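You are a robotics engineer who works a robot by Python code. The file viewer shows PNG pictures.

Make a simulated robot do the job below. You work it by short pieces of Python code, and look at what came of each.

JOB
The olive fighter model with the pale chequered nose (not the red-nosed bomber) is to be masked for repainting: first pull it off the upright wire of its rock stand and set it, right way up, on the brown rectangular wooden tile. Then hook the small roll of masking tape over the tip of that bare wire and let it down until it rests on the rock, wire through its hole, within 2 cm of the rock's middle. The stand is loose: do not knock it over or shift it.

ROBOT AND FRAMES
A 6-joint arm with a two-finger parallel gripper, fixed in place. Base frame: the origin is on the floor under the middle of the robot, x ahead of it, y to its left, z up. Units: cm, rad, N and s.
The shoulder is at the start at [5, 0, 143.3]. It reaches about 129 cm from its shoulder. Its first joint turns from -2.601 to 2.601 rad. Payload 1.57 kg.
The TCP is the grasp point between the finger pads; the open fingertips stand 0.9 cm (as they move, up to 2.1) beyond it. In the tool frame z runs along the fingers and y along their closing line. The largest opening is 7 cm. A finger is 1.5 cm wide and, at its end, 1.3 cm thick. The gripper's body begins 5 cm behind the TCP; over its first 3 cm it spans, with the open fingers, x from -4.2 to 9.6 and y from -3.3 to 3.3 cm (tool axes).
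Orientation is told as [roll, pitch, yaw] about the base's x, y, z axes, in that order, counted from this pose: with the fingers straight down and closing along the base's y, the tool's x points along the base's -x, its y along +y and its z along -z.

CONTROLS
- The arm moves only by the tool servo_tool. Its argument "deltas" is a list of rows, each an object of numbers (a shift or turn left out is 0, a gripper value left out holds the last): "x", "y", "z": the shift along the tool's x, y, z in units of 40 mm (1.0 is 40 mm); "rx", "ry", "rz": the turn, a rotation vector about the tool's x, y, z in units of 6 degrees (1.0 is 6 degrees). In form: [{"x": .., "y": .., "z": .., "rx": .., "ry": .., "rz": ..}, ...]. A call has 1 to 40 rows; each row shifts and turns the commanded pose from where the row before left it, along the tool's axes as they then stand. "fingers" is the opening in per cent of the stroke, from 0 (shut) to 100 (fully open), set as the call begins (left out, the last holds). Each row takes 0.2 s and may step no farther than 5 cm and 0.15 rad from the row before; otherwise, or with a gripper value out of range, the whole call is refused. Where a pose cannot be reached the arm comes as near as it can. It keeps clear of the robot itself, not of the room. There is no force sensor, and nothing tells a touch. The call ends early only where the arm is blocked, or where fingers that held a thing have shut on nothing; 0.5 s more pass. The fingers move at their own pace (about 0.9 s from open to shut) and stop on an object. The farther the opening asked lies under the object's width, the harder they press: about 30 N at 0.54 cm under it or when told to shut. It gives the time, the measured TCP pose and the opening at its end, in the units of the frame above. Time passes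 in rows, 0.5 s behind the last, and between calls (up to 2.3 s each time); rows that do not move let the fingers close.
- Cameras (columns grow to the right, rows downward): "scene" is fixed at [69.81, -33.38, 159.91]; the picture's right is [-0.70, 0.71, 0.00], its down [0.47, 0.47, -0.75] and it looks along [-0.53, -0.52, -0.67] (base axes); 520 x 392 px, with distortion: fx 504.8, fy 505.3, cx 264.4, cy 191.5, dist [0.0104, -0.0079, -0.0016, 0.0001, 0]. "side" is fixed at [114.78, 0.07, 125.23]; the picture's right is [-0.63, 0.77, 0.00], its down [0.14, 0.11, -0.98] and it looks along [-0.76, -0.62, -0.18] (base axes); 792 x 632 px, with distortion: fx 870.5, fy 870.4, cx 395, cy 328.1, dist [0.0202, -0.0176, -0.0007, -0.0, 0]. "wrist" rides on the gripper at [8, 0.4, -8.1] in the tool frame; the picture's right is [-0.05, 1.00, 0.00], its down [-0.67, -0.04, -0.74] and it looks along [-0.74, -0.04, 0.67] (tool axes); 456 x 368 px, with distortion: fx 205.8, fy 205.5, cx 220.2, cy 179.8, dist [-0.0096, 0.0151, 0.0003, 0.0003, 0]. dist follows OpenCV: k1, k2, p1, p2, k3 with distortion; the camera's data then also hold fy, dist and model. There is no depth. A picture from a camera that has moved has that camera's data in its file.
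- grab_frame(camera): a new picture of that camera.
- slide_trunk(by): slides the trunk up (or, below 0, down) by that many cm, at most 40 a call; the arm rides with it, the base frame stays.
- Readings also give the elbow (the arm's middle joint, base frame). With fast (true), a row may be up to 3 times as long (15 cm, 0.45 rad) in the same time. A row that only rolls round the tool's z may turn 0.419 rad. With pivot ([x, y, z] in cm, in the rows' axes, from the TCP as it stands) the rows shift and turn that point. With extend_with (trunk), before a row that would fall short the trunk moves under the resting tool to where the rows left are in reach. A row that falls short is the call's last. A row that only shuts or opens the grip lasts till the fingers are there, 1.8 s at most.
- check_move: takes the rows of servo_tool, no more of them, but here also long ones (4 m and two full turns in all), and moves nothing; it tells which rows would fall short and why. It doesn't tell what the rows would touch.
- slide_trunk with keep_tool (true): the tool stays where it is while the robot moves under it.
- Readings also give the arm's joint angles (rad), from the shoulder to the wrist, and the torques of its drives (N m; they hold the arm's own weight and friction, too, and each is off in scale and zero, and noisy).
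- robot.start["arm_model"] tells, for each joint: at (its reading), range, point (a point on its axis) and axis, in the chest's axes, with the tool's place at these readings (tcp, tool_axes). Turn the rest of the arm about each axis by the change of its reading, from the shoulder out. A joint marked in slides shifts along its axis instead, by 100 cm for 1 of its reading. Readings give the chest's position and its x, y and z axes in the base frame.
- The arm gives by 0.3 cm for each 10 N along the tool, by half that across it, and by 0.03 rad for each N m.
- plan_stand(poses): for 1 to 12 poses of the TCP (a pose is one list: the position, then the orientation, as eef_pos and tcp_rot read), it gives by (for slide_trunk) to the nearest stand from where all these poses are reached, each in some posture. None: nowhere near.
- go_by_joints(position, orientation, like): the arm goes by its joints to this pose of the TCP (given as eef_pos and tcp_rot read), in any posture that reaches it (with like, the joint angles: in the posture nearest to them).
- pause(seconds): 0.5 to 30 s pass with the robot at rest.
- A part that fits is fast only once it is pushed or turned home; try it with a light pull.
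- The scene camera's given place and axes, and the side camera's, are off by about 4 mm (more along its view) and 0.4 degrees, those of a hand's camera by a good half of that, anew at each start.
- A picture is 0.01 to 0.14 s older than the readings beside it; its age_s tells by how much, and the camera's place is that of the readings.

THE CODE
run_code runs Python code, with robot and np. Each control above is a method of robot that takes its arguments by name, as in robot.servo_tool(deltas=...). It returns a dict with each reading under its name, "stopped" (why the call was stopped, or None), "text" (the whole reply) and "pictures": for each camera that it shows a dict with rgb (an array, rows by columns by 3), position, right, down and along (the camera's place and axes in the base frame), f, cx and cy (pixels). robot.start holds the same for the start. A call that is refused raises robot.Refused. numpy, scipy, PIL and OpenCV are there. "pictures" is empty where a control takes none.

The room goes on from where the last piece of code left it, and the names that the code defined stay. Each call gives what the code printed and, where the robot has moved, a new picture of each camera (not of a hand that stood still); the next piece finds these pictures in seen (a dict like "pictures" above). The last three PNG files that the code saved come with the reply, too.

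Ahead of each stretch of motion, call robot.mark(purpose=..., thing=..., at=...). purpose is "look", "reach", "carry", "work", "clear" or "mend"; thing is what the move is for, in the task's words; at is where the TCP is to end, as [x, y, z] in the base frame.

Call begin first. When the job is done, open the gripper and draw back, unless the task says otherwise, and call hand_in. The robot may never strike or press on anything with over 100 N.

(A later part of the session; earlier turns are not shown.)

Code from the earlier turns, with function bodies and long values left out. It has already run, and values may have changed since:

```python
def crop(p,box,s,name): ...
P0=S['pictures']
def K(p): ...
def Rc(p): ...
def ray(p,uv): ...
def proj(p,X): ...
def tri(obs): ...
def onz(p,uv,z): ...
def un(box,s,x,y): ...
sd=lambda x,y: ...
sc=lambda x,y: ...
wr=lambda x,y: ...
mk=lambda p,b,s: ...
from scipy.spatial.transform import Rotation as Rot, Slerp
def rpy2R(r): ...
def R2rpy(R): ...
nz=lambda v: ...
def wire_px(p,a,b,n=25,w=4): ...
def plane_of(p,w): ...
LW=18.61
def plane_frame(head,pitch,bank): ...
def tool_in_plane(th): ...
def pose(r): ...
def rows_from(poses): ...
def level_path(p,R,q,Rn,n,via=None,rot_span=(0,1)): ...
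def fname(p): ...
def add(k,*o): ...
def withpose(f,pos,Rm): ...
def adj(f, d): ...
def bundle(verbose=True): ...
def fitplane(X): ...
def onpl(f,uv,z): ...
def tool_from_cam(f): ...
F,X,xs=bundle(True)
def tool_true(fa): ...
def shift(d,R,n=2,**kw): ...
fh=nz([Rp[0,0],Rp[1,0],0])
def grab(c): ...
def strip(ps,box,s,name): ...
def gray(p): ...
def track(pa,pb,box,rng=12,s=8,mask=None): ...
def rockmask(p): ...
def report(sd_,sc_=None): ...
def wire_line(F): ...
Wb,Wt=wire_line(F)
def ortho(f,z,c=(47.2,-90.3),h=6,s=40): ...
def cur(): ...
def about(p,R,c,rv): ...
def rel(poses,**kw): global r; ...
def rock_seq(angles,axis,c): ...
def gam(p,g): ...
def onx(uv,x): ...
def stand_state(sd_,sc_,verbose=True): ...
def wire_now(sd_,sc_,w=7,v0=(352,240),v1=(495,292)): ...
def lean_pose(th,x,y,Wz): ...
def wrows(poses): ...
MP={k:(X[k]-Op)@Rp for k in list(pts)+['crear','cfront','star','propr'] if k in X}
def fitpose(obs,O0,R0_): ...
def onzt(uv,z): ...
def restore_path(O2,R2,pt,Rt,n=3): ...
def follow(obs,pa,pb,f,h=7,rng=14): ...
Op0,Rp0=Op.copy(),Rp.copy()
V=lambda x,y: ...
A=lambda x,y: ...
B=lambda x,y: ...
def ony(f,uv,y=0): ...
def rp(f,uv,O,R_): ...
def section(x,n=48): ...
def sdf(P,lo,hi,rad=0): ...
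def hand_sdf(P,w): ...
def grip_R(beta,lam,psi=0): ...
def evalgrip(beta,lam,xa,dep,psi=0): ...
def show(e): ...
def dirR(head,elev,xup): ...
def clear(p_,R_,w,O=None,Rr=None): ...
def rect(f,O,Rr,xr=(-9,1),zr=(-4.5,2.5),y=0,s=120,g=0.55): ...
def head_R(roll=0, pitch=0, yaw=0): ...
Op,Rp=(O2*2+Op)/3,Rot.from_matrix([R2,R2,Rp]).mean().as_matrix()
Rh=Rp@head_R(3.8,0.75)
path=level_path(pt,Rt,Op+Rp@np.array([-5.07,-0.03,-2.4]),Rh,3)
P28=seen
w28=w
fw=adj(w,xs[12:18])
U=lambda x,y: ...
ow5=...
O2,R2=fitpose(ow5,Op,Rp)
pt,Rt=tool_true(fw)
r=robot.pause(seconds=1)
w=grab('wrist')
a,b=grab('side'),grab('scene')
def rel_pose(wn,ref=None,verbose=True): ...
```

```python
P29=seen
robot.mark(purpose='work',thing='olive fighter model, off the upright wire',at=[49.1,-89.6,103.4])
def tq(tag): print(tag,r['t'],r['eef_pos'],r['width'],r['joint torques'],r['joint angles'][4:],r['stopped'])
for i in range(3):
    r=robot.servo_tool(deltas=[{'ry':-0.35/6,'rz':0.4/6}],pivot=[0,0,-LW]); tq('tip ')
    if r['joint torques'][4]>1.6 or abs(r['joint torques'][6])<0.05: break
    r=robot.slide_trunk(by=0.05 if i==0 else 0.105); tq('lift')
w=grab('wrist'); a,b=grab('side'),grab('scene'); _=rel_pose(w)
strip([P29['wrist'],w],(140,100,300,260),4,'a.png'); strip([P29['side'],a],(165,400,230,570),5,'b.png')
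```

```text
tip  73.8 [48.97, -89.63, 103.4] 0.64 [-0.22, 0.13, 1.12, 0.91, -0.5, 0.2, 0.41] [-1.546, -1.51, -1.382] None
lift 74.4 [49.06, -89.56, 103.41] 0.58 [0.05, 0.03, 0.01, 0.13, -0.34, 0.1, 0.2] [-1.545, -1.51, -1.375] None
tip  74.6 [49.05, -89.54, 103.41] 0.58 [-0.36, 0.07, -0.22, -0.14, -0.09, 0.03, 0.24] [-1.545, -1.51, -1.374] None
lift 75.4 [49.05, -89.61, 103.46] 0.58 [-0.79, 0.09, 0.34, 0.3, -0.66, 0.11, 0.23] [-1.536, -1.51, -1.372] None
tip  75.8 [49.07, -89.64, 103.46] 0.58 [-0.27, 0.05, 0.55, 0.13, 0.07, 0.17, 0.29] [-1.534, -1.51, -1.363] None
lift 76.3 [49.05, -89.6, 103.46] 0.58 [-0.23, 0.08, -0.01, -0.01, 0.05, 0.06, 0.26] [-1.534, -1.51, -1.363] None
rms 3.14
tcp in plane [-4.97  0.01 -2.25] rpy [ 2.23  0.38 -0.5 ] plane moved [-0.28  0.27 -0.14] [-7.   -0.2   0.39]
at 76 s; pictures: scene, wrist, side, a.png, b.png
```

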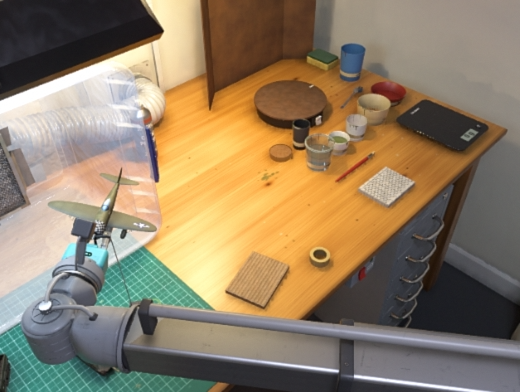

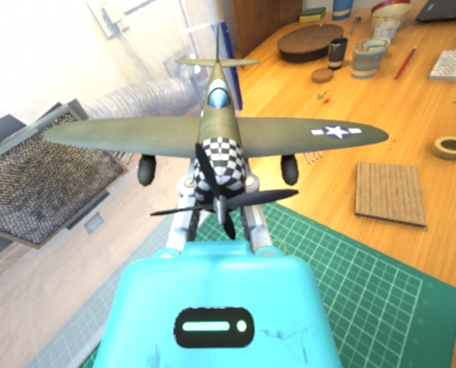

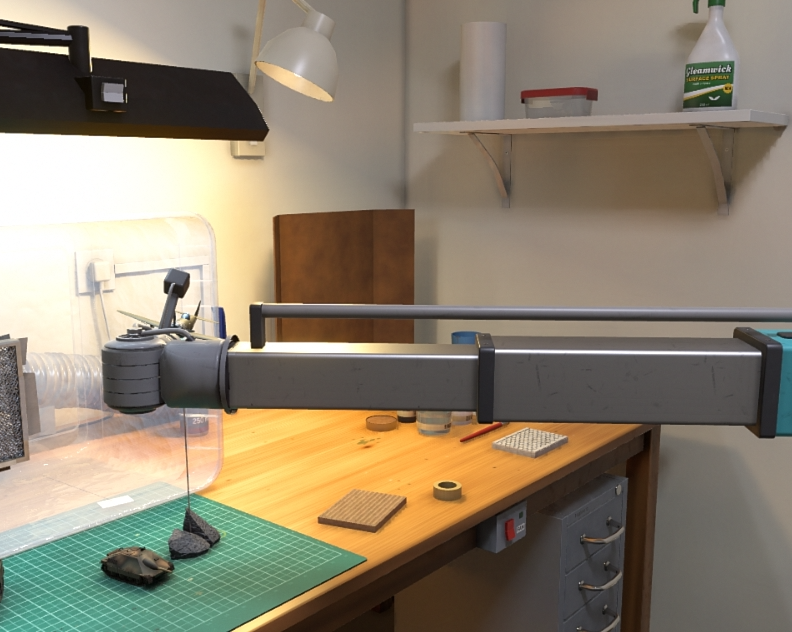

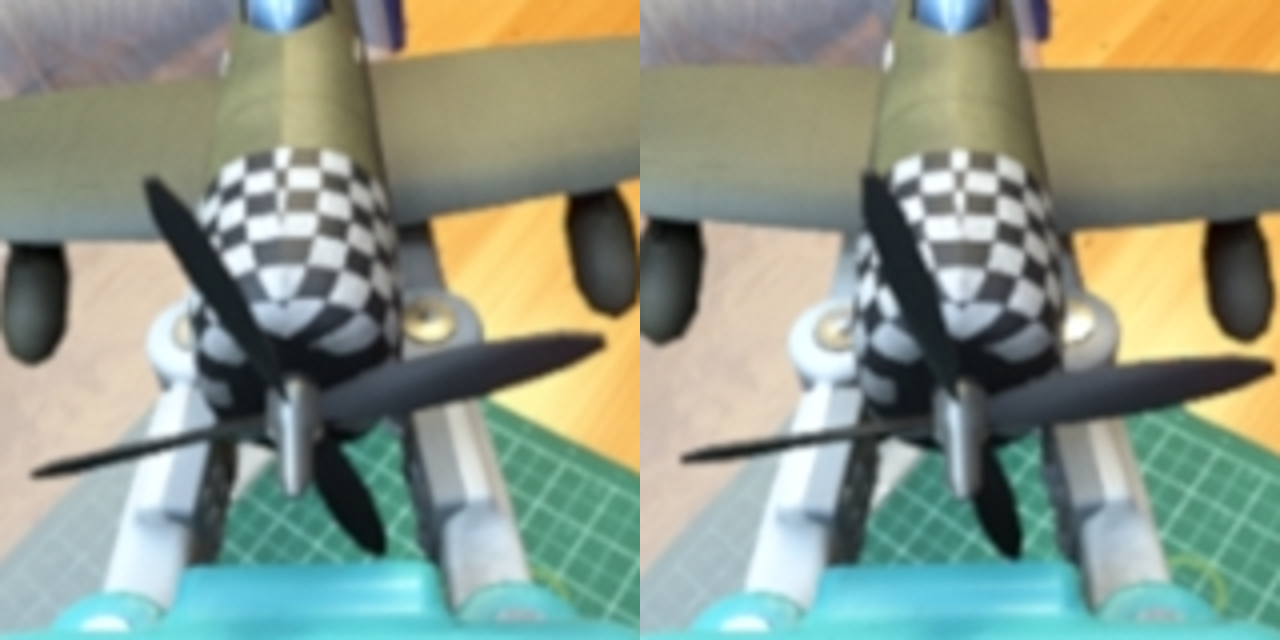

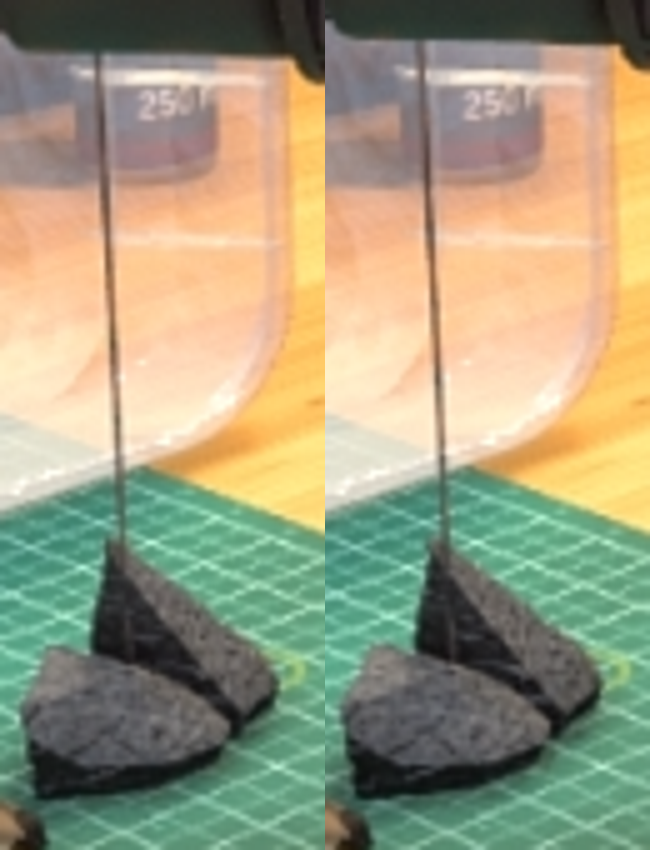

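```python
P30=seen
robot.mark(purpose='work',thing='olive fighter model, off the upright wire',at=[49.1,-89.6,107.0])
r=robot.servo_tool(deltas=[{'rz':-1.8/6,'ry':0.3/6}],pivot=[0.4,0,-LW]); tq('ease')
r=robot.slide_trunk(by=0.15); tq('lift')
r=robot.servo_tool(deltas=[{'rz':-2.2/6}],pivot=[0.4,0,0]); tq('ease')
r=robot.slide_trunk(by=0.4); tq('lift')
w=grab('wrist'); a,b=grab('side'),grab('scene')
print(track(P0['side'],a,(172,507,226,548),mask=rockmask(P0['side'])))
strip([P30['wrist'],w],(140,100,300,260),4,'a.png'); strip([P0['side'],P30['side'],a],(165,400,230,570),5,'b.png')
```

```text
ease 76.7 [49.04, -89.58, 103.46] 0.58 [-0.24, 0.06, 0.19, -0.29, -0.19, 0.0, 0.09] [-1.536, -1.51, -1.393] None
lift 77.2 [49.05, -89.61, 103.47] 0.53 [-0.22, 0.05, 0.05, -0.05, -1.55, 0.0, 0.16] [-1.531, -1.51, -1.393] None
ease 77.8 [49.12, -89.79, 103.47] 0.53 [-0.13, 0.04, -0.07, -0.06, -1.62, -0.04, -0.02] [-1.532, -1.504, -1.426] None
lift 78.4 [49.15, -89.63, 104.04] 0.53 [0.05, 0.07, 0.07, 0.02, -1.58, 0.02, -0.01] [-1.531, -1.506, -1.426] None
[-9.375 -2.75 ]
at 78 s; pictures: scene, wrist, side, a.png, b.png
```

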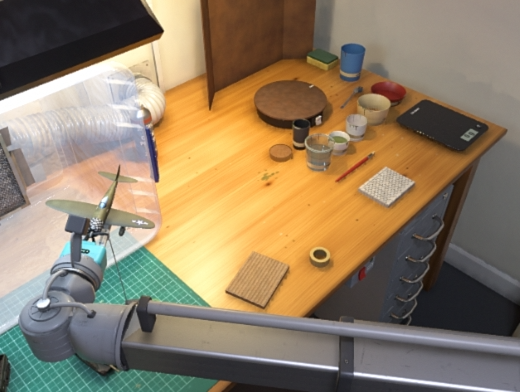

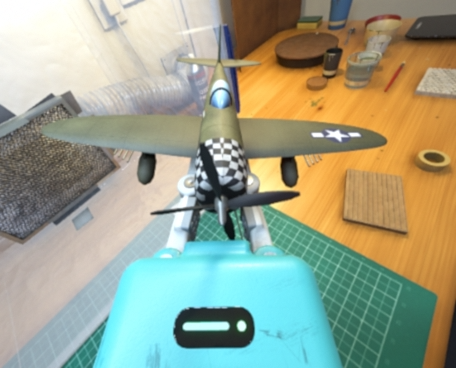

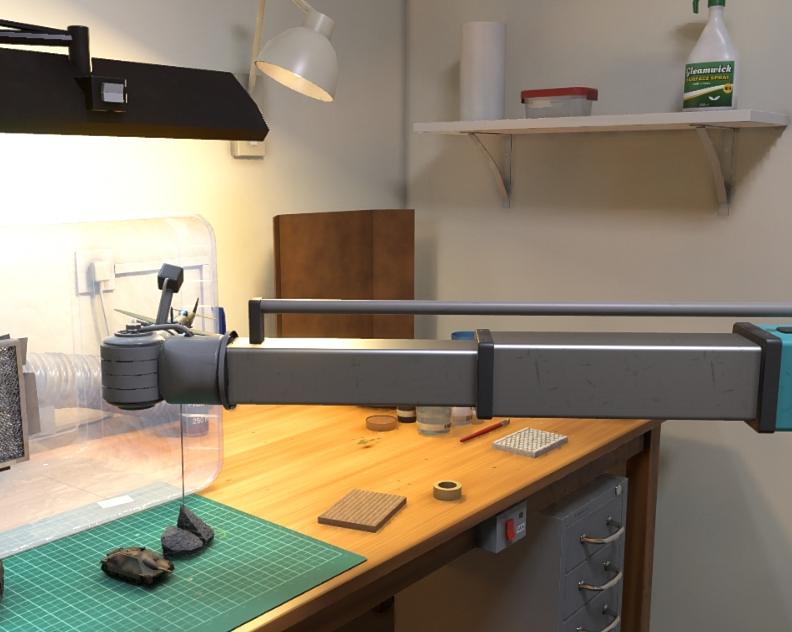

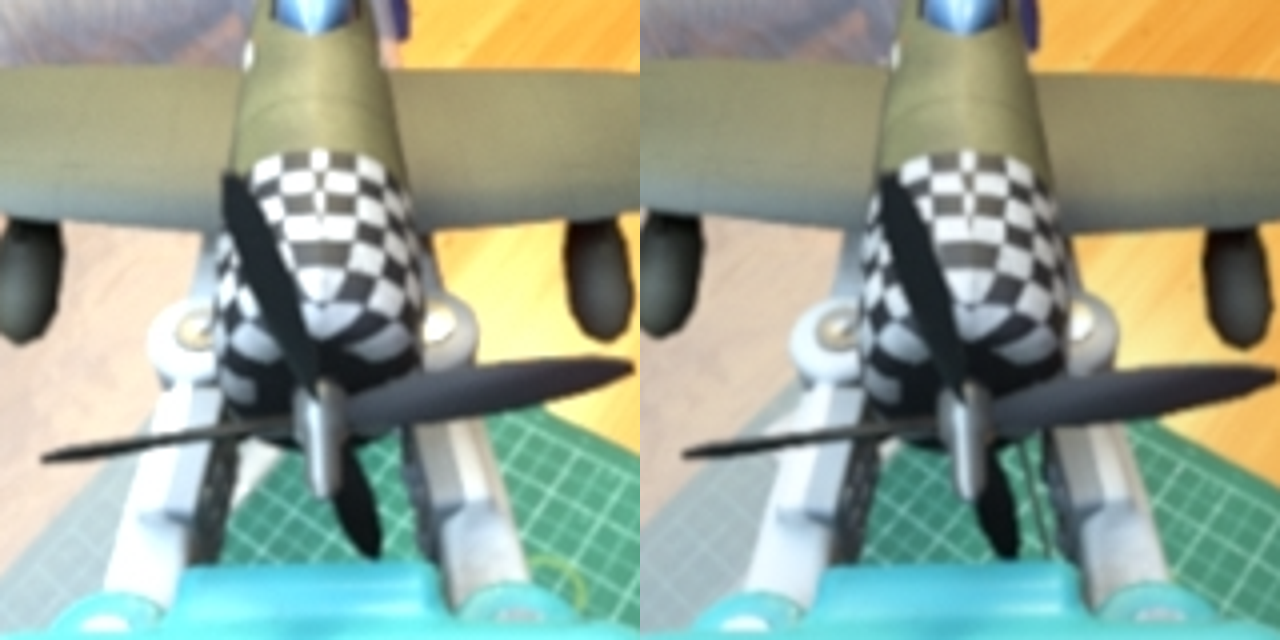

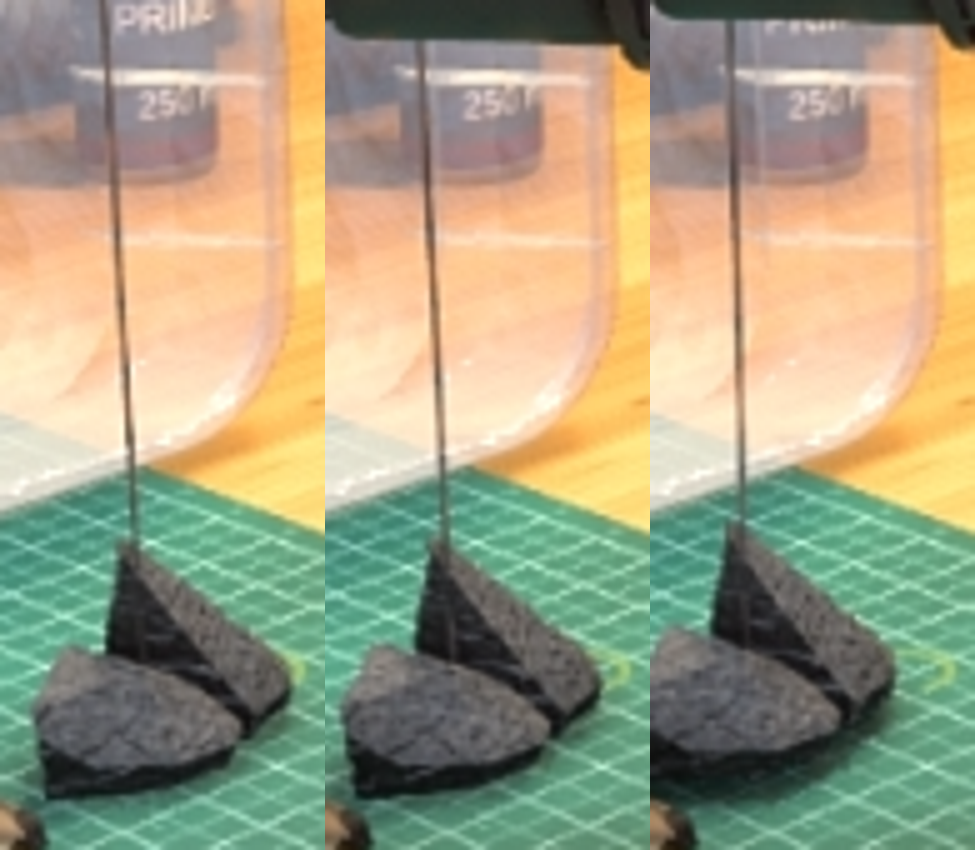

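```python
P31=seen
robot.mark(purpose='mend',thing='rock stand, back on its place',at=[48.5,-88.8,104.0])
p,R=cur(); lh=np.array([-fh[1],fh[0],0])
def rk():
    a=grab('side'); t_=track(P0['side'],a,(172,507,226,548),rng=16,mask=rockmask(P0['side'])); print('   rock px',t_); return a,t_
r=shift(1.05*lh,R,3); tq('shift'); a1,_=rk()
r=robot.servo_tool(deltas=[{'rz':-0.5/6}]*3,pivot=[0.4,0,0]); tq('roll'); a2,_=rk()
w=grab('wrist')
strip([P31['wrist'],w],(140,100,300,260),4,'a.png'); strip([P0['side'],a1,a2],(165,400,230,570),5,'b.png')
```

```text
shift 79.3 [48.48, -88.97, 104.01] 0.53 [0.36, 0.02, 0.44, 0.53, -1.65, 0.06, -0.01] [-1.534, -1.504, -1.426] None
   rock px [-3.    -3.625]
roll 80.1 [48.46, -88.96, 103.99] 0.53 [0.4, 0.04, -0.18, -0.18, -1.61, 0.04, 0.01] [-1.534, -1.506, -1.454] None
   rock px [ 0.5 -3.5]
at 80 s; pictures: scene, wrist, side, a.png, b.png
```

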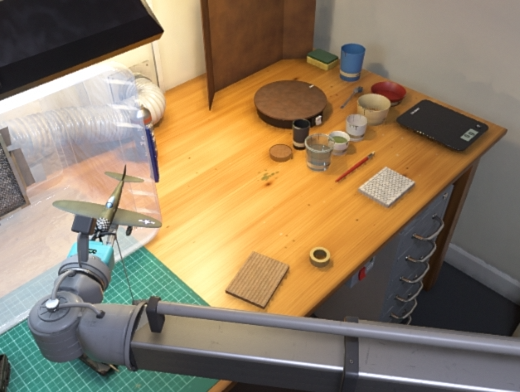

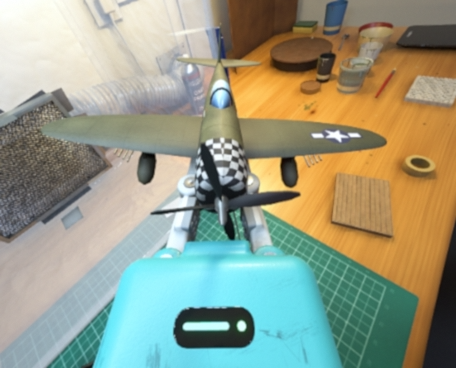

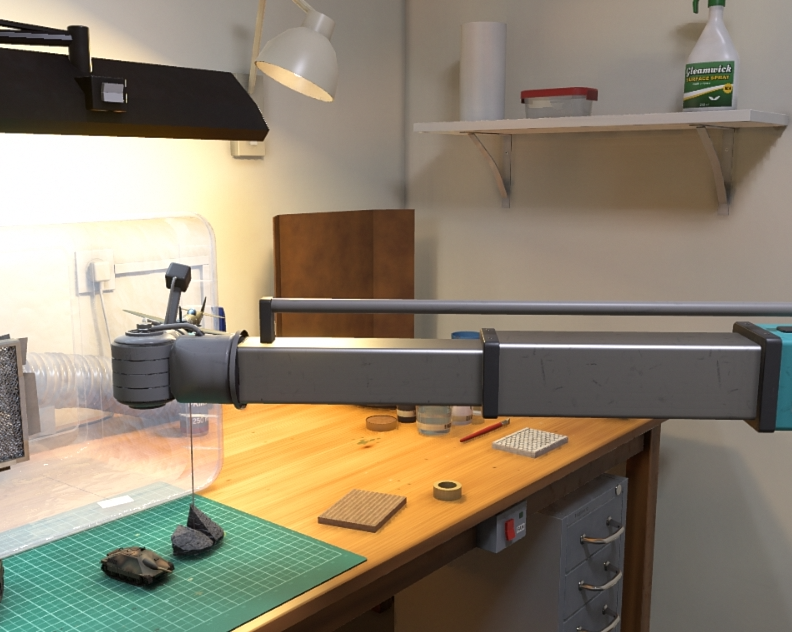

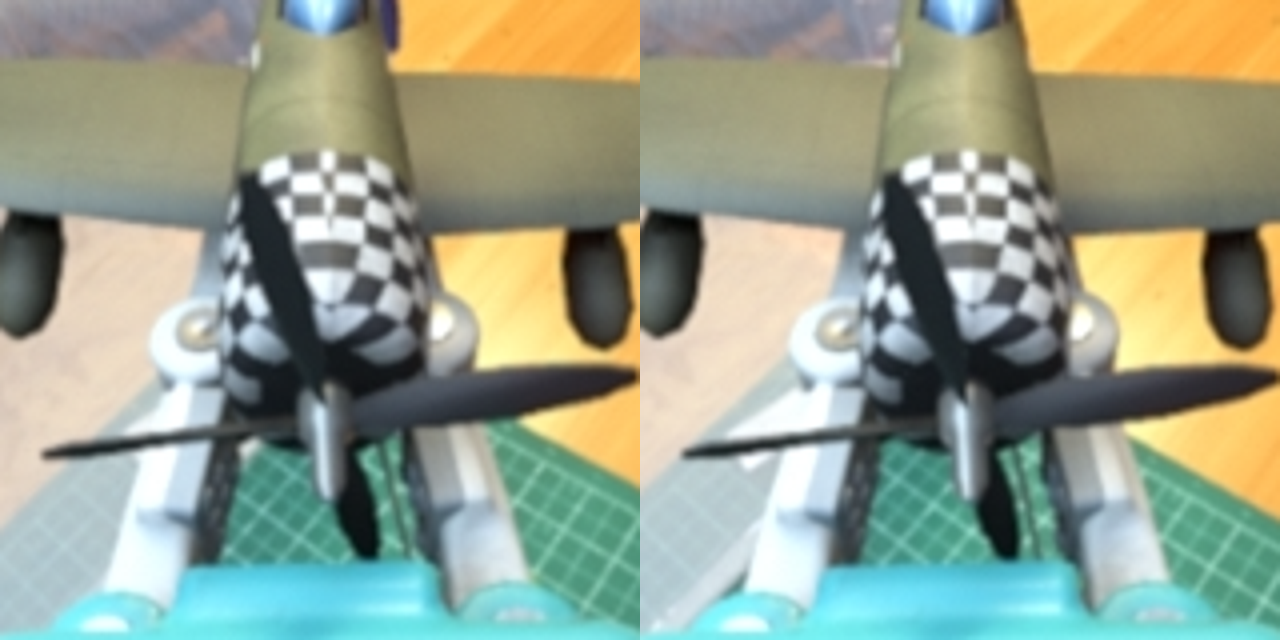

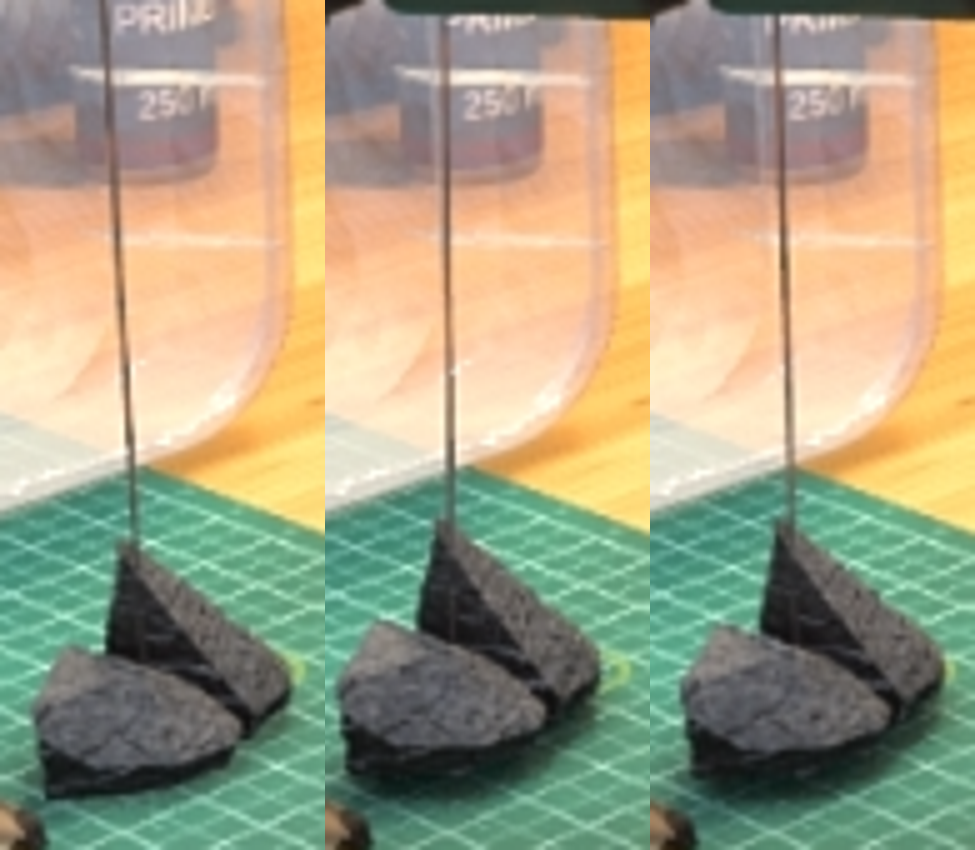

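```python
import inspect
S=grab('side'); C=grab('scene'); W=grab('wrist')
from PIL import Image
Image.fromarray(S['rgb']).save('s.png'); Image.fromarray(C['rgb']).resize((1040,784),Image.LANCZOS).save('c.png'); Image.fromarray(W['rgb']).resize((1368,1104),Image.LANCZOS).save('w.png')
print(r['text'])
```

```text
t: 80.1
eef_pos: [48.46, -88.96, 103.99]
tcp_rot: [-1.271, 1.446, -0.566]
width: 0.53
joint angles: [0.927, 0.0, 0.248, 0.232, -1.534, -1.506, -1.454]
joint torques: [0.4, 0.04, -0.18, -0.18, -1.61, 0.04, 0.01]
elbow: [56.58, -68.78, 104.72]
joints allow a turn about the tool's z of: [4.363, -1.396]
trunk travel left (down, up): [-54.2, 42.8]
chest position: [-0.08, -0.03, 104.68]
chest axes: [[1.0, 0.0, -0.0001], [0.0, 1.0, 0.0002], [0.0001, -0.0002, 1.0]]
at 80 s; pictures: s.png, c.png, w.png
```

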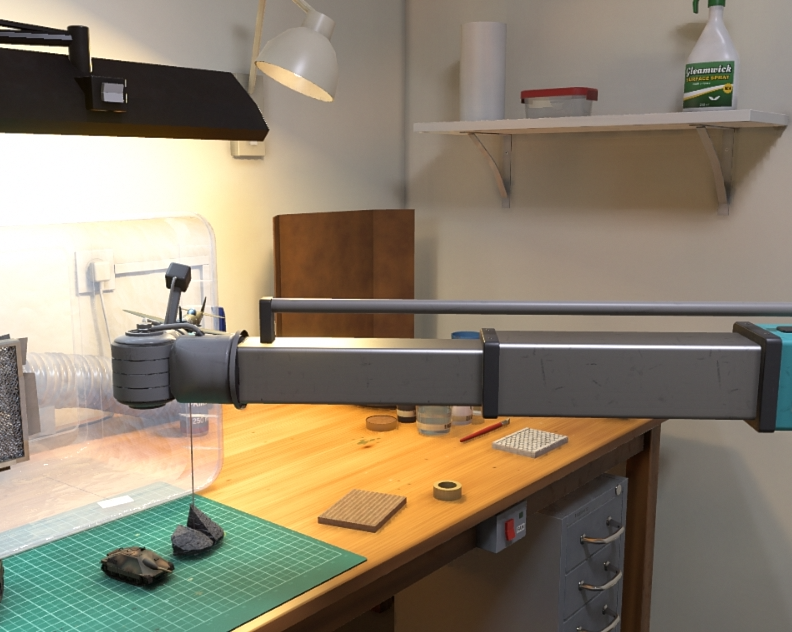

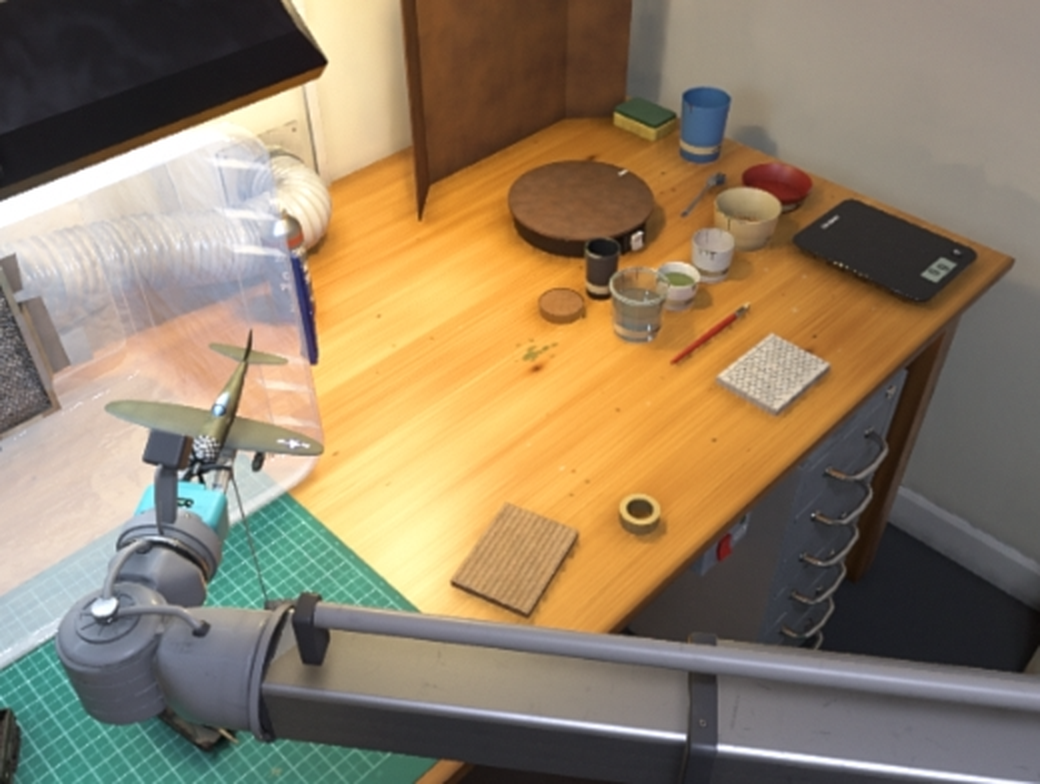

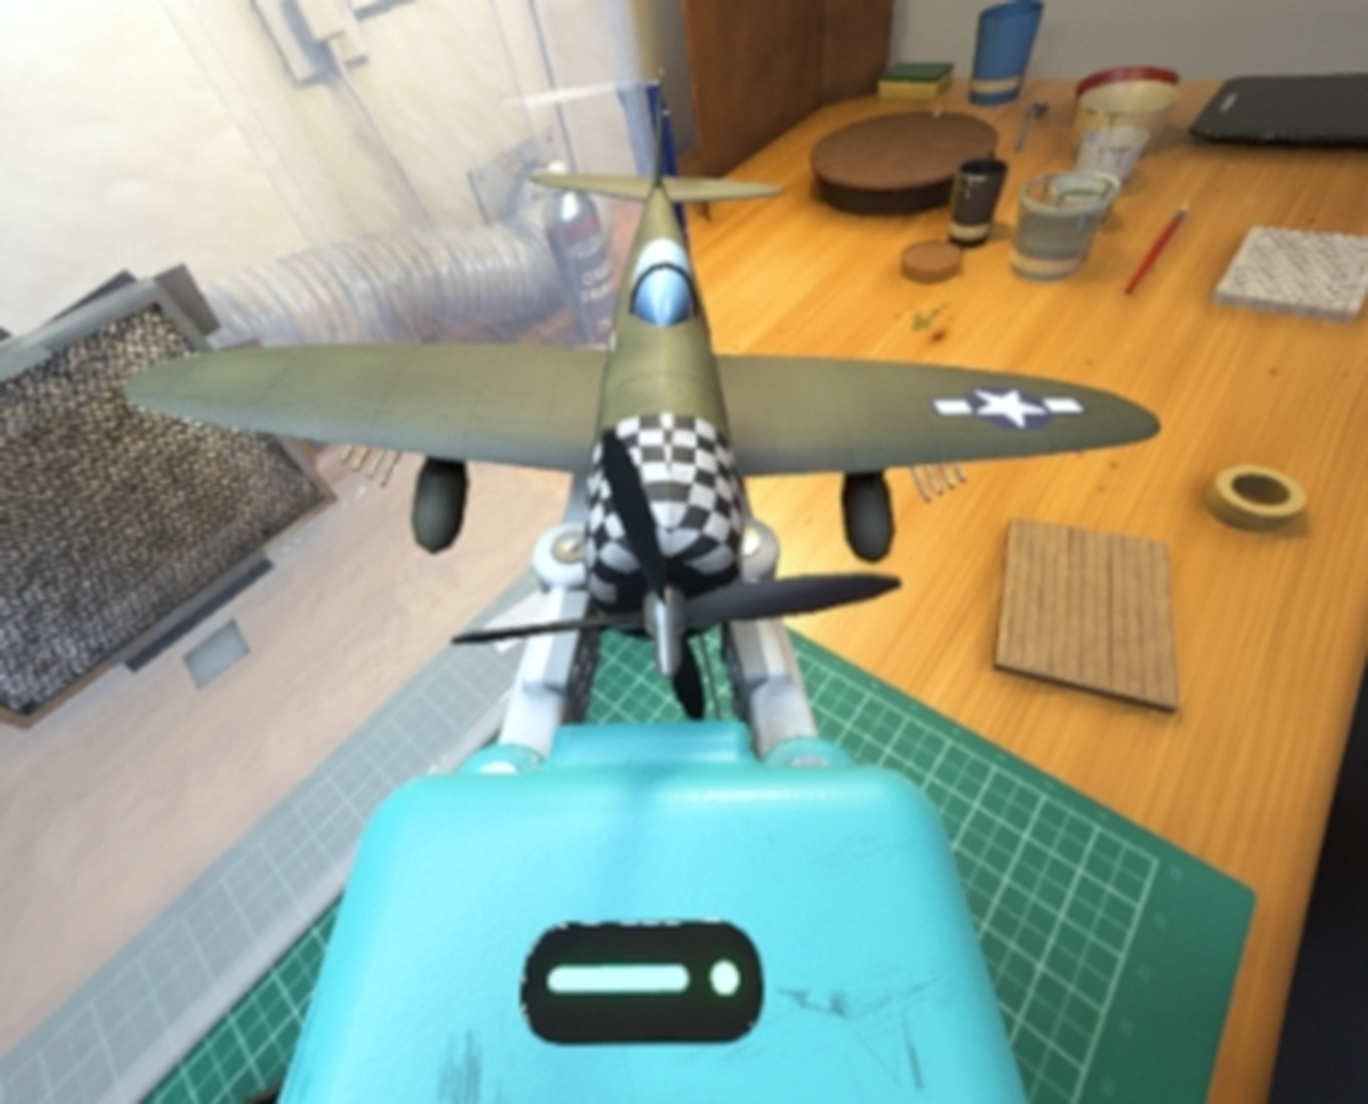

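```python
p,R=cur(); print(p); print(np.round(R,4))
print('fh',fh,'lh',lh)
print('hand: y-axis elev',np.degrees(np.arcsin(R[2,1])),' y.lh',R[:,1]@lh,' z elev',np.degrees(np.arcsin(R[2,2])),' heading',np.degrees(np.arctan2(-R[1,2],-R[0,2])))
o=rel_pose(W); print(o)
print(rk())
try: print(stand_state(S,C))
except Exception as e: print(e)
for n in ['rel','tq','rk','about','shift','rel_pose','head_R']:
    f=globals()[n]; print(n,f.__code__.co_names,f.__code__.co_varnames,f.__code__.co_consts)
strip([P0['side'],S],(150,380,250,570),5,'a.png')
strip([P0['scene'],C],(80,190,160,330),7,'b.png')
crop(W,(180,190,280,260),10,'c.png')
```

```text
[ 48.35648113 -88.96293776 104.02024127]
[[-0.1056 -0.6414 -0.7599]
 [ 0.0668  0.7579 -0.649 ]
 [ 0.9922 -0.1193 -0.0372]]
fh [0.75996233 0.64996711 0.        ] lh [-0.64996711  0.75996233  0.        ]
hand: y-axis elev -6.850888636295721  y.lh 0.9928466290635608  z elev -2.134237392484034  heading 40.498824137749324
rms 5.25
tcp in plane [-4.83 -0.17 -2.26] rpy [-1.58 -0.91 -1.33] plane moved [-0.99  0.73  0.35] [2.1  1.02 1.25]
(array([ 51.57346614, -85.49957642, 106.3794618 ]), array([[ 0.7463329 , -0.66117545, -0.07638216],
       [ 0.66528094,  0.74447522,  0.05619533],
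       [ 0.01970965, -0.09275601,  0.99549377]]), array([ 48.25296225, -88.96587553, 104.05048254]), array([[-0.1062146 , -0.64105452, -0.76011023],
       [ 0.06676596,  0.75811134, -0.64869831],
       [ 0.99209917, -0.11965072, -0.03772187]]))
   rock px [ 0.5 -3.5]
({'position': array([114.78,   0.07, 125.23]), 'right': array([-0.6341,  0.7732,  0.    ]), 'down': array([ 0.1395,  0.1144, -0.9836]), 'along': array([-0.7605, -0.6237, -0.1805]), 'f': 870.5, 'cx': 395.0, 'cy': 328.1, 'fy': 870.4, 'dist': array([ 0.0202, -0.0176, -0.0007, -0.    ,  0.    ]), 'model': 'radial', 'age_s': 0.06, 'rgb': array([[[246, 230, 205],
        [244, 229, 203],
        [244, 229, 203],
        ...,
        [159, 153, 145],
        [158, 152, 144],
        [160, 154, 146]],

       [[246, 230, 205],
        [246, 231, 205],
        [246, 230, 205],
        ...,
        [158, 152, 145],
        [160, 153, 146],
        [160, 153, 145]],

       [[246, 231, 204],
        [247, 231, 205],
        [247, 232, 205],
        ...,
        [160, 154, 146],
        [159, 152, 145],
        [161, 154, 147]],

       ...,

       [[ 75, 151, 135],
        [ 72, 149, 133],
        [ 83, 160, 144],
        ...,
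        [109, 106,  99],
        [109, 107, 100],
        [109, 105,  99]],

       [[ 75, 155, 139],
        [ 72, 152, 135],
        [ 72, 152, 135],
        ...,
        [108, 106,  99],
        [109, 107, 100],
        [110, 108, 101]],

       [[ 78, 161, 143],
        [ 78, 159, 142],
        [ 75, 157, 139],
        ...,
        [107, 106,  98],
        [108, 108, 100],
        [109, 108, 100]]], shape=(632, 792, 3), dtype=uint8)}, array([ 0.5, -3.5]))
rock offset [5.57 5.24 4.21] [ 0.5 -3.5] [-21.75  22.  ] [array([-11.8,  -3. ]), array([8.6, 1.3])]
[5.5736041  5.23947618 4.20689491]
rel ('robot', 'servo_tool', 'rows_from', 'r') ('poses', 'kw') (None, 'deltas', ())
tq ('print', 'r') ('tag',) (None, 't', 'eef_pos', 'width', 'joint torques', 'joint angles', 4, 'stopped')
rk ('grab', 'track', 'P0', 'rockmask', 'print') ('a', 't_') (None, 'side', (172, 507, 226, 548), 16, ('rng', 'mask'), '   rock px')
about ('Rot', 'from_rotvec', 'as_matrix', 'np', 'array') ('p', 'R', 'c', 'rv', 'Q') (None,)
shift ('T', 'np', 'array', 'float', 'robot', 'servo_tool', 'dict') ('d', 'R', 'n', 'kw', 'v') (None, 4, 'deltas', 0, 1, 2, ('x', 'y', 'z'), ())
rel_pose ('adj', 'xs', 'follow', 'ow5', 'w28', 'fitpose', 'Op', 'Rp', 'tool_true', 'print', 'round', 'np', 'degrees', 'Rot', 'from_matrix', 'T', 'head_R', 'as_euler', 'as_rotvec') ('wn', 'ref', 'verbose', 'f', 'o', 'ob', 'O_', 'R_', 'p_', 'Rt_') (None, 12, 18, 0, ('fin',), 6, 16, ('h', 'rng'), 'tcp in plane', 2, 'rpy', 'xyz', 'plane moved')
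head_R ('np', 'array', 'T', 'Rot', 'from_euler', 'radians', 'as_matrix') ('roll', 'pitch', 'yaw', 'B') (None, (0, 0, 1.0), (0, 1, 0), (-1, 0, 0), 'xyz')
at 80 s; pictures: a.png, b.png, c.png
```

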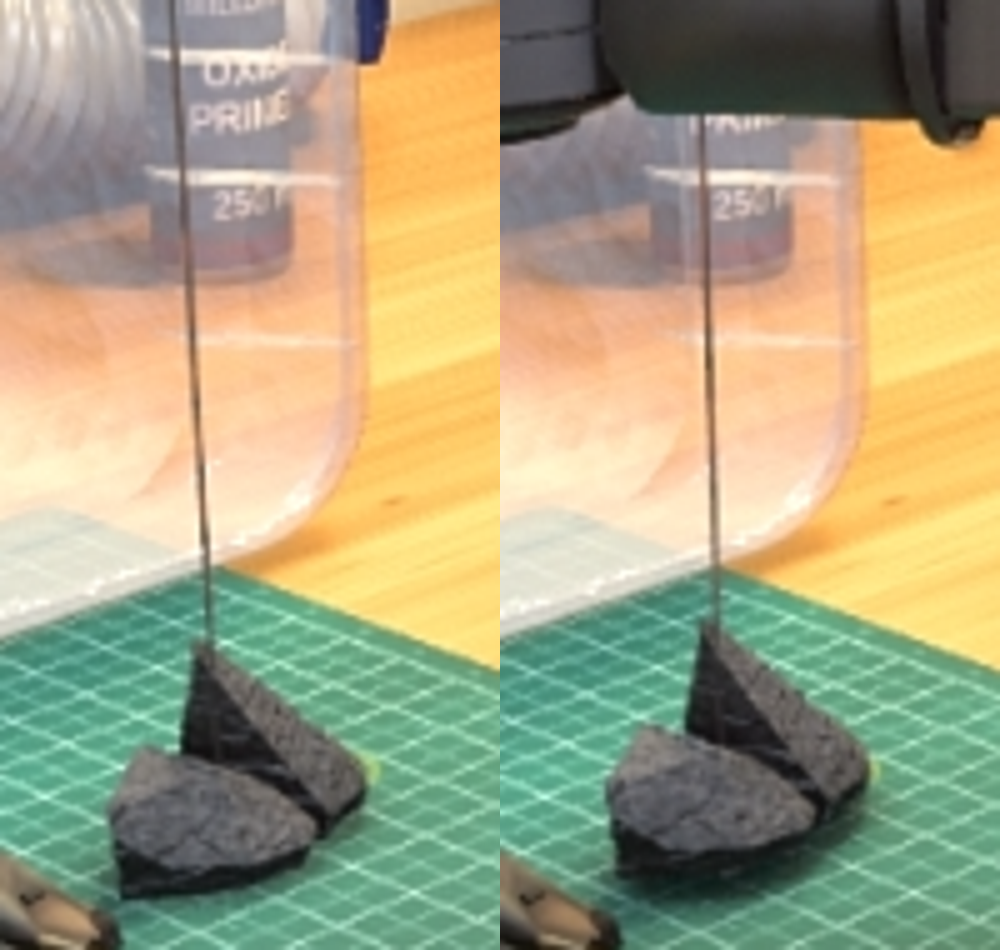

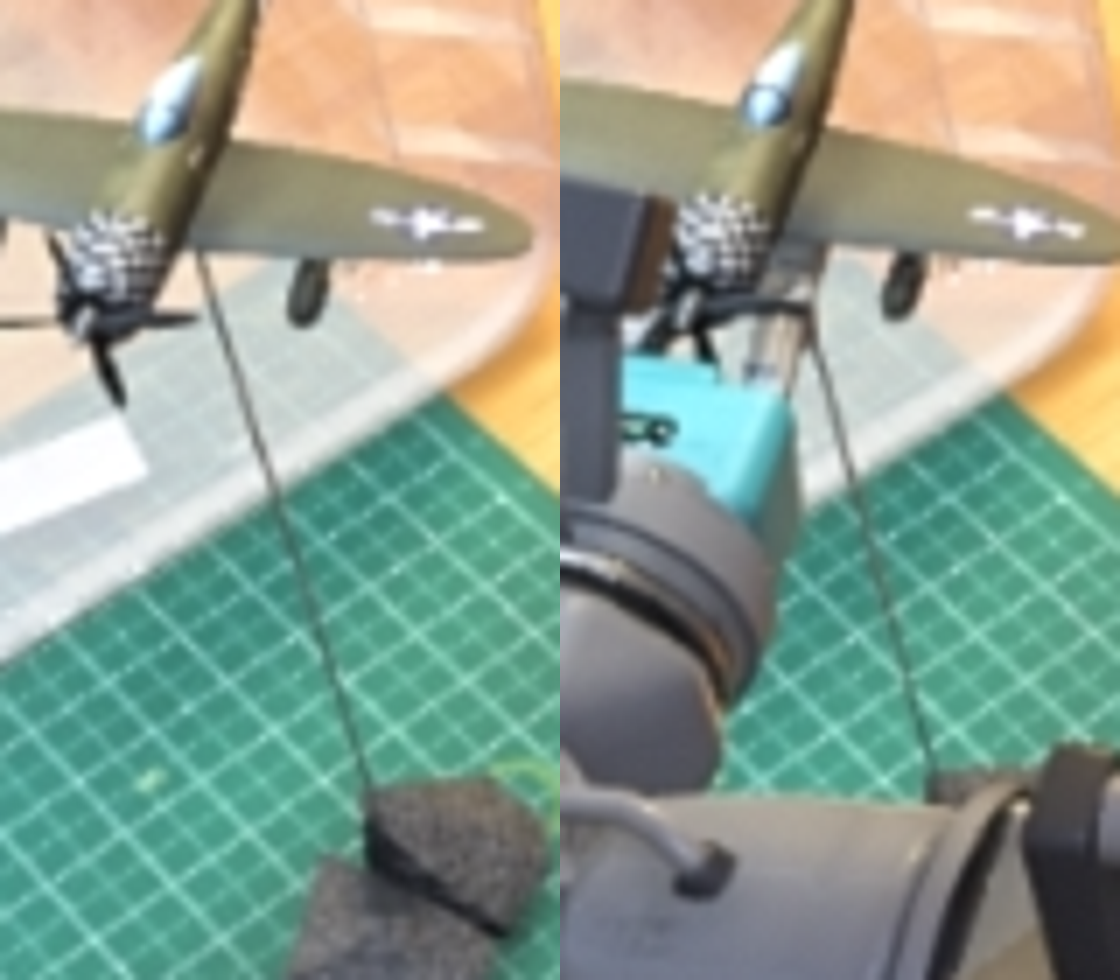

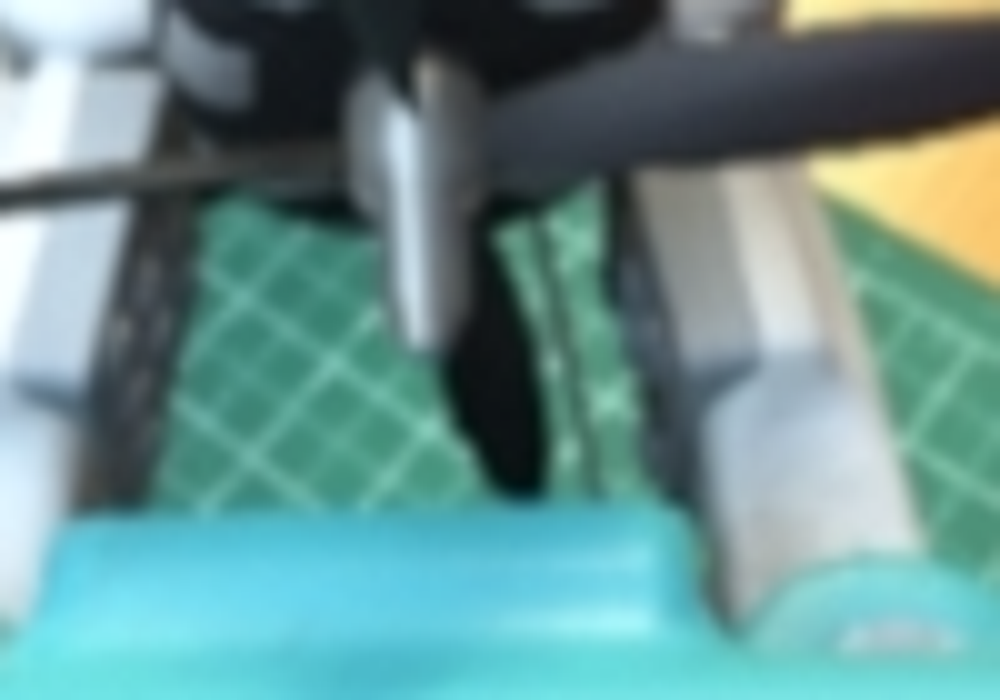

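```python
def u3(x,y,s=3): return ((x+0.5)/s-0.5,(y+0.5)/s-0.5)
W80=W; S80=S; C80=C
f80=adj(W80,xs[12:18])
pts={'rtip':(125,398),'ltip':(1158,425),'rstab':(532,178),'lstab':(784,189),'star':(1008,408),'proptop':(607,433),'propr':(455,640),'propl':(899,582),'spinner':(669,672)}
ow80=[(k,f80,u3(*v)) for k,v in pts.items()]
O80,R80=fitpose(ow80,Op0,Rp0)[:2]
pt,Rt=tool_true(f80)
print('plane',O80,'bank',np.degrees(np.arcsin(R80[2,1])),'pitch',np.degrees(np.arcsin(R80[2,0])),'head',np.degrees(np.arctan2(R80[1,0],R80[0,0])))
print('tcp in plane',R80.T@(pt-O80))
sock=Rp0.T@(Wt-Op0); print('sock in plane',sock,'now',O80+R80@sock,'was',Wt)
wb=Rp0.T@(Wb-Op0); print('wire base if rigid',O80+R80@wb,'was',Wb)
# wire line measurement
def wireline(pic,rows_,c0,c1,hw=4):
    g=pic['rgb'].astype(float).mean(2); out=[]
    for y in rows_:
        c=c0+(c1-c0)*(y-rows_[0])/(rows_[-1]-rows_[0]); ci=int(round(c))
        seg=g[y,ci-hw:ci+hw+1]; k=int(np.argmin(seg[1:-1]-0.5*(seg[:-2]+seg[2:])))+1
        x=ci-hw+k
        s=g[y,x-2:x+3]; bg=np.linspace(s[0],s[-1],5); d=np.clip(bg-s,0,None)
        if d.sum()>5: out.append((y,x+(d*np.arange(-2,3)).sum()/d.sum()))
    out=np.array(out)
    for it in range(3):
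        co=np.polyfit(out[:,0],out[:,1],1); e=out[:,1]-np.polyval(co,out[:,0]); out=out[np.abs(e)<max(0.25,2*e.std())]
    return co
def wire3(sd,sc,gs,gc,rs=range(408,500),rc=range(245,298)):
    a=wireline(sd,list(rs),*gs); b=wireline(sc,list(rc),*gc)
    pl=[]
    for cam,co,rr in ((F['side'],a,rs),(F['scene'],b,rc)):
        d1=ray(cam,np.polyval(co,rr[0]),rr[0]); d2=ray(cam,np.polyval(co,rr[-1]),rr[-1])
        d1=d1[1] if isinstance(d1,tuple) else d1; d2=d2[1] if isinstance(d2,tuple) else d2
        n=np.cross(d1,d2); n/=np.linalg.norm(n); pl.append((n,n@cam['position']))
    return pl,a,b
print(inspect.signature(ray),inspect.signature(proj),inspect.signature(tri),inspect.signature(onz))
```

```text
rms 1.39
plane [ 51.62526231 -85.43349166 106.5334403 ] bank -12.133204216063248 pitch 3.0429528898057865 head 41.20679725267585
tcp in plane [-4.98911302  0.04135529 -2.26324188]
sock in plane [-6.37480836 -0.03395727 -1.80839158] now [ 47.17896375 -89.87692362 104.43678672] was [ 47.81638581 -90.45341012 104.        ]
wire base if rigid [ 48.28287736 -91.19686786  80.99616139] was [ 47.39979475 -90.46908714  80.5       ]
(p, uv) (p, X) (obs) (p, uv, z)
at 80 s; pictures: none, as the robot has not moved
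```

```python
def ang(Rr): return np.round([np.degrees(np.arcsin(Rr[2,1])),np.degrees(np.arcsin(Rr[2,0])),np.degrees(np.arctan2(Rr[1,0],Rr[0,0]))],2)
o=fitpose([x for x in ow5 if x[0]!='fin'],Op0,Rp0); print(o[0],ang(o[1]),ang(Rp0),ang(Rp),Op0,Op)
for k,c,uv in ow80: print(k,np.round(np.array(uv)-proj(c,O80+R80@MP[k]),1))
for k,c,uv in ow5: print(k,np.round(np.array(uv)-proj(c,o[0]+o[1]@MP[k]),1))
strip([P0['scene'],C80],(40,155,170,250),6,'a.png')
strip([P0['side'],S80],(110,285,240,350),6,'b.png')
for k in ['rtip','ltip','fin','rstab','lstab','star','lwheel']:
    print(k,np.round(proj(F['scene'],Op0+Rp0@MP[k]),1),np.round(proj(F['scene'],O80+R80@MP[k]),1),np.round(proj(F['side'],Op0+Rp0@MP[k]),1),np.round(proj(F['side'],O80+R80@MP[k]),1))
print(ray(F['side'],(100,100)))
```

```text
rms 1.17
[ 52.48582694 -86.12264341 106.00354488] [-7.35  2.63 40.61] [-7.31  2.33 40.54] [-7.38  2.28 40.58] [ 52.43006904 -86.16020323 106.04741703] [ 52.56141981 -86.2339311  106.02455586]
rtip [[-1.1  3.3]]
ltip [[0.8 3.5]]
rstab [[ 1.3 -0.5]]
lstab [[-0.3 -0.7]]
star [[-0.5  0.4]]
proptop [[-0.2 -0.6]]
propr [[ 1.4 -0.4]]
propl [[-1.6 -0.9]]
spinner [[0.6 0.8]]
rtip [[-0.7  2.7]]
ltip [[1.7 2.3]]
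rstab [[0.1 0. ]]
lstab [[-1.  -0.7]]
star [[ 0.1 -0.1]]
proptop [[ 0.4 -0.5]]
propr [[ 1.  -0.4]]
propl [[-2.4  0.2]]
spinner [[-0.2 -0.2]]
fin [[-0.9 -1. ]]
rtip [[ 47.4 208.4]] [[ 52.6 203. ]] [[113.7 319.2]] [[122.2 310.2]]
ltip [[155.9 224.1]] [[161.9 224.7]] [[246.1 335.3]] [[253.2 337. ]]
fin [[119.7 165.8]] [[126.2 164.2]] [[198.5 299. ]] [[206.6 296.9]]
rstab [[ 99.5 175. ]] [[104.6 172.2]] [[171.6 312.1]] [[178.7 307.7]]
lstab [[139.  181.2]] [[144.3 180.7]] [[220.1 318.3]] [[226.6 317.9]]
star [[140.4 221.3]] [[146.5 221.1]] [[227.1 332.8]] [[234.4 333. ]]
lwheel [[123.7 231.5]] [[129.1 230.4]] [[206.  343.1]] [[212.8 341.6]]
(array([114.82242653,   0.196916  , 125.27703404]), array([-0.53372363, -0.84279189,  0.06957666]))
at 80 s; pictures: a.png, b.png
```

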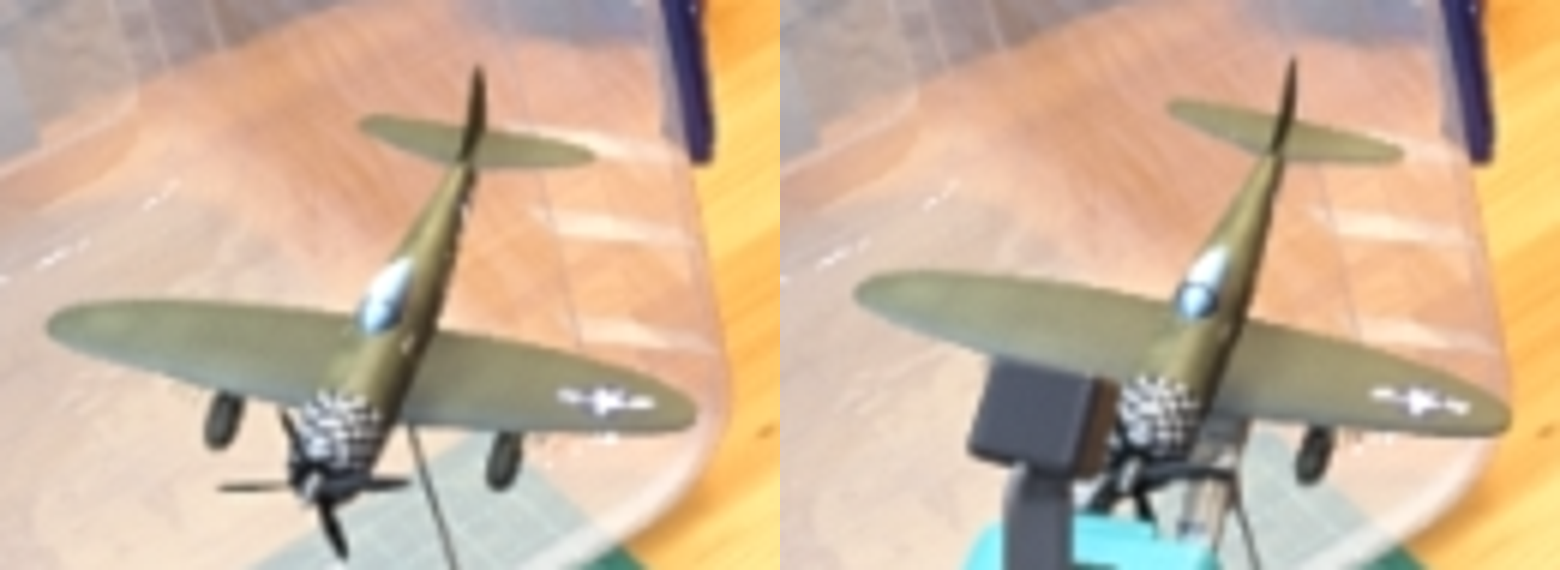

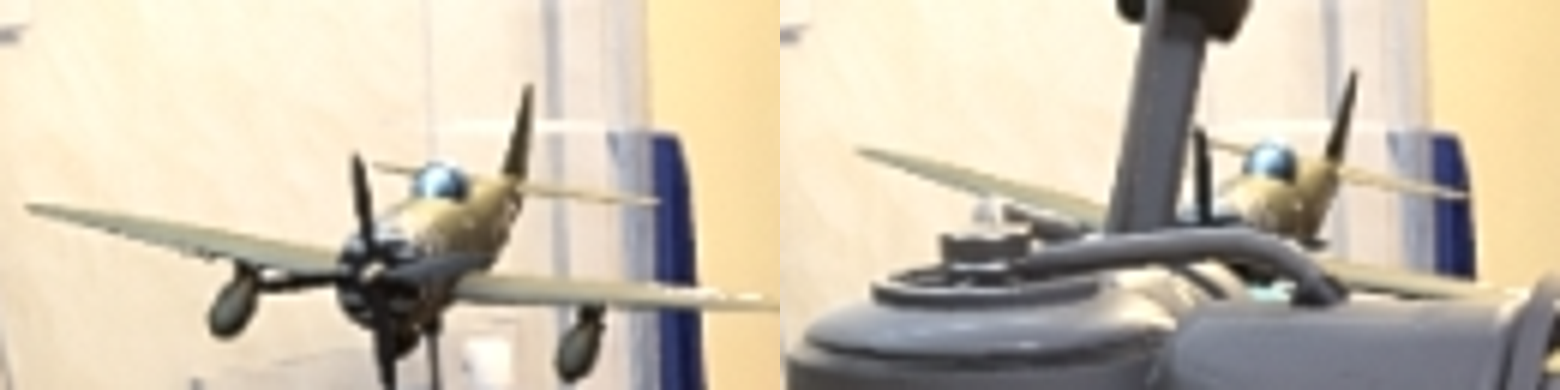

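```python
p,R=cur()
c=np.array([47.3,-90.3,77.5])
poses=[about(p,R,c,fh*np.radians(a)) for a in np.linspace(0,2.0,7)]
robot.mark(purpose='mend',thing='fighter model on the wire of its rock stand',at=[float(v) for v in poses[-1][0]])
rel(poses); tq('roll back')
def state(ref=None):
    global Wn,Sn,Cn,On,Rn_
    Sn,t_=rk(); Cn=grab('scene'); Wn=grab('wrist')
    f=adj(Wn,xs[12:18])
    ob=follow(ow80,W80,Wn,f,h=6,rng=10)
    On,Rn_=fitpose(ob,O80,R80)[:2]
    pt,Rt=tool_true(f)
    s_=On+Rn_@sock-Wt; b_=On+Rn_@wb-Wb
    print('   plane ang',ang(Rn_),'tcp in plane',np.round(Rn_.T@(pt-On),2),'socket moved f,l,z',np.round([s_@fh,s_@lh,s_[2]],2),'base if rigid',np.round([b_@fh,b_@lh,b_[2]],2))
state()
strip([P0['side'],S80,Sn],(150,380,250,570),5,'a.png')
strip([W80,Wn],(180,190,280,260),7,'c.png')
```

```text
roll back 82.3 [49.24, -89.55, 104.0] 0.53 [0.1, 0.05, 0.17, 0.19, -1.58, 0.0, -0.02] [-1.531, -1.51, -1.484] None
   rock px [-6.5   -1.875]
rms 1.46
   plane ang [-10.78   3.16  41.07] tcp in plane [-4.98  0.04 -2.26] socket moved f,l,z [ 0.07 -0.19  0.34] base if rigid [ 0.42 -1.62  0.37]
at 82 s; pictures: scene, wrist, side, a.png, c.png
```

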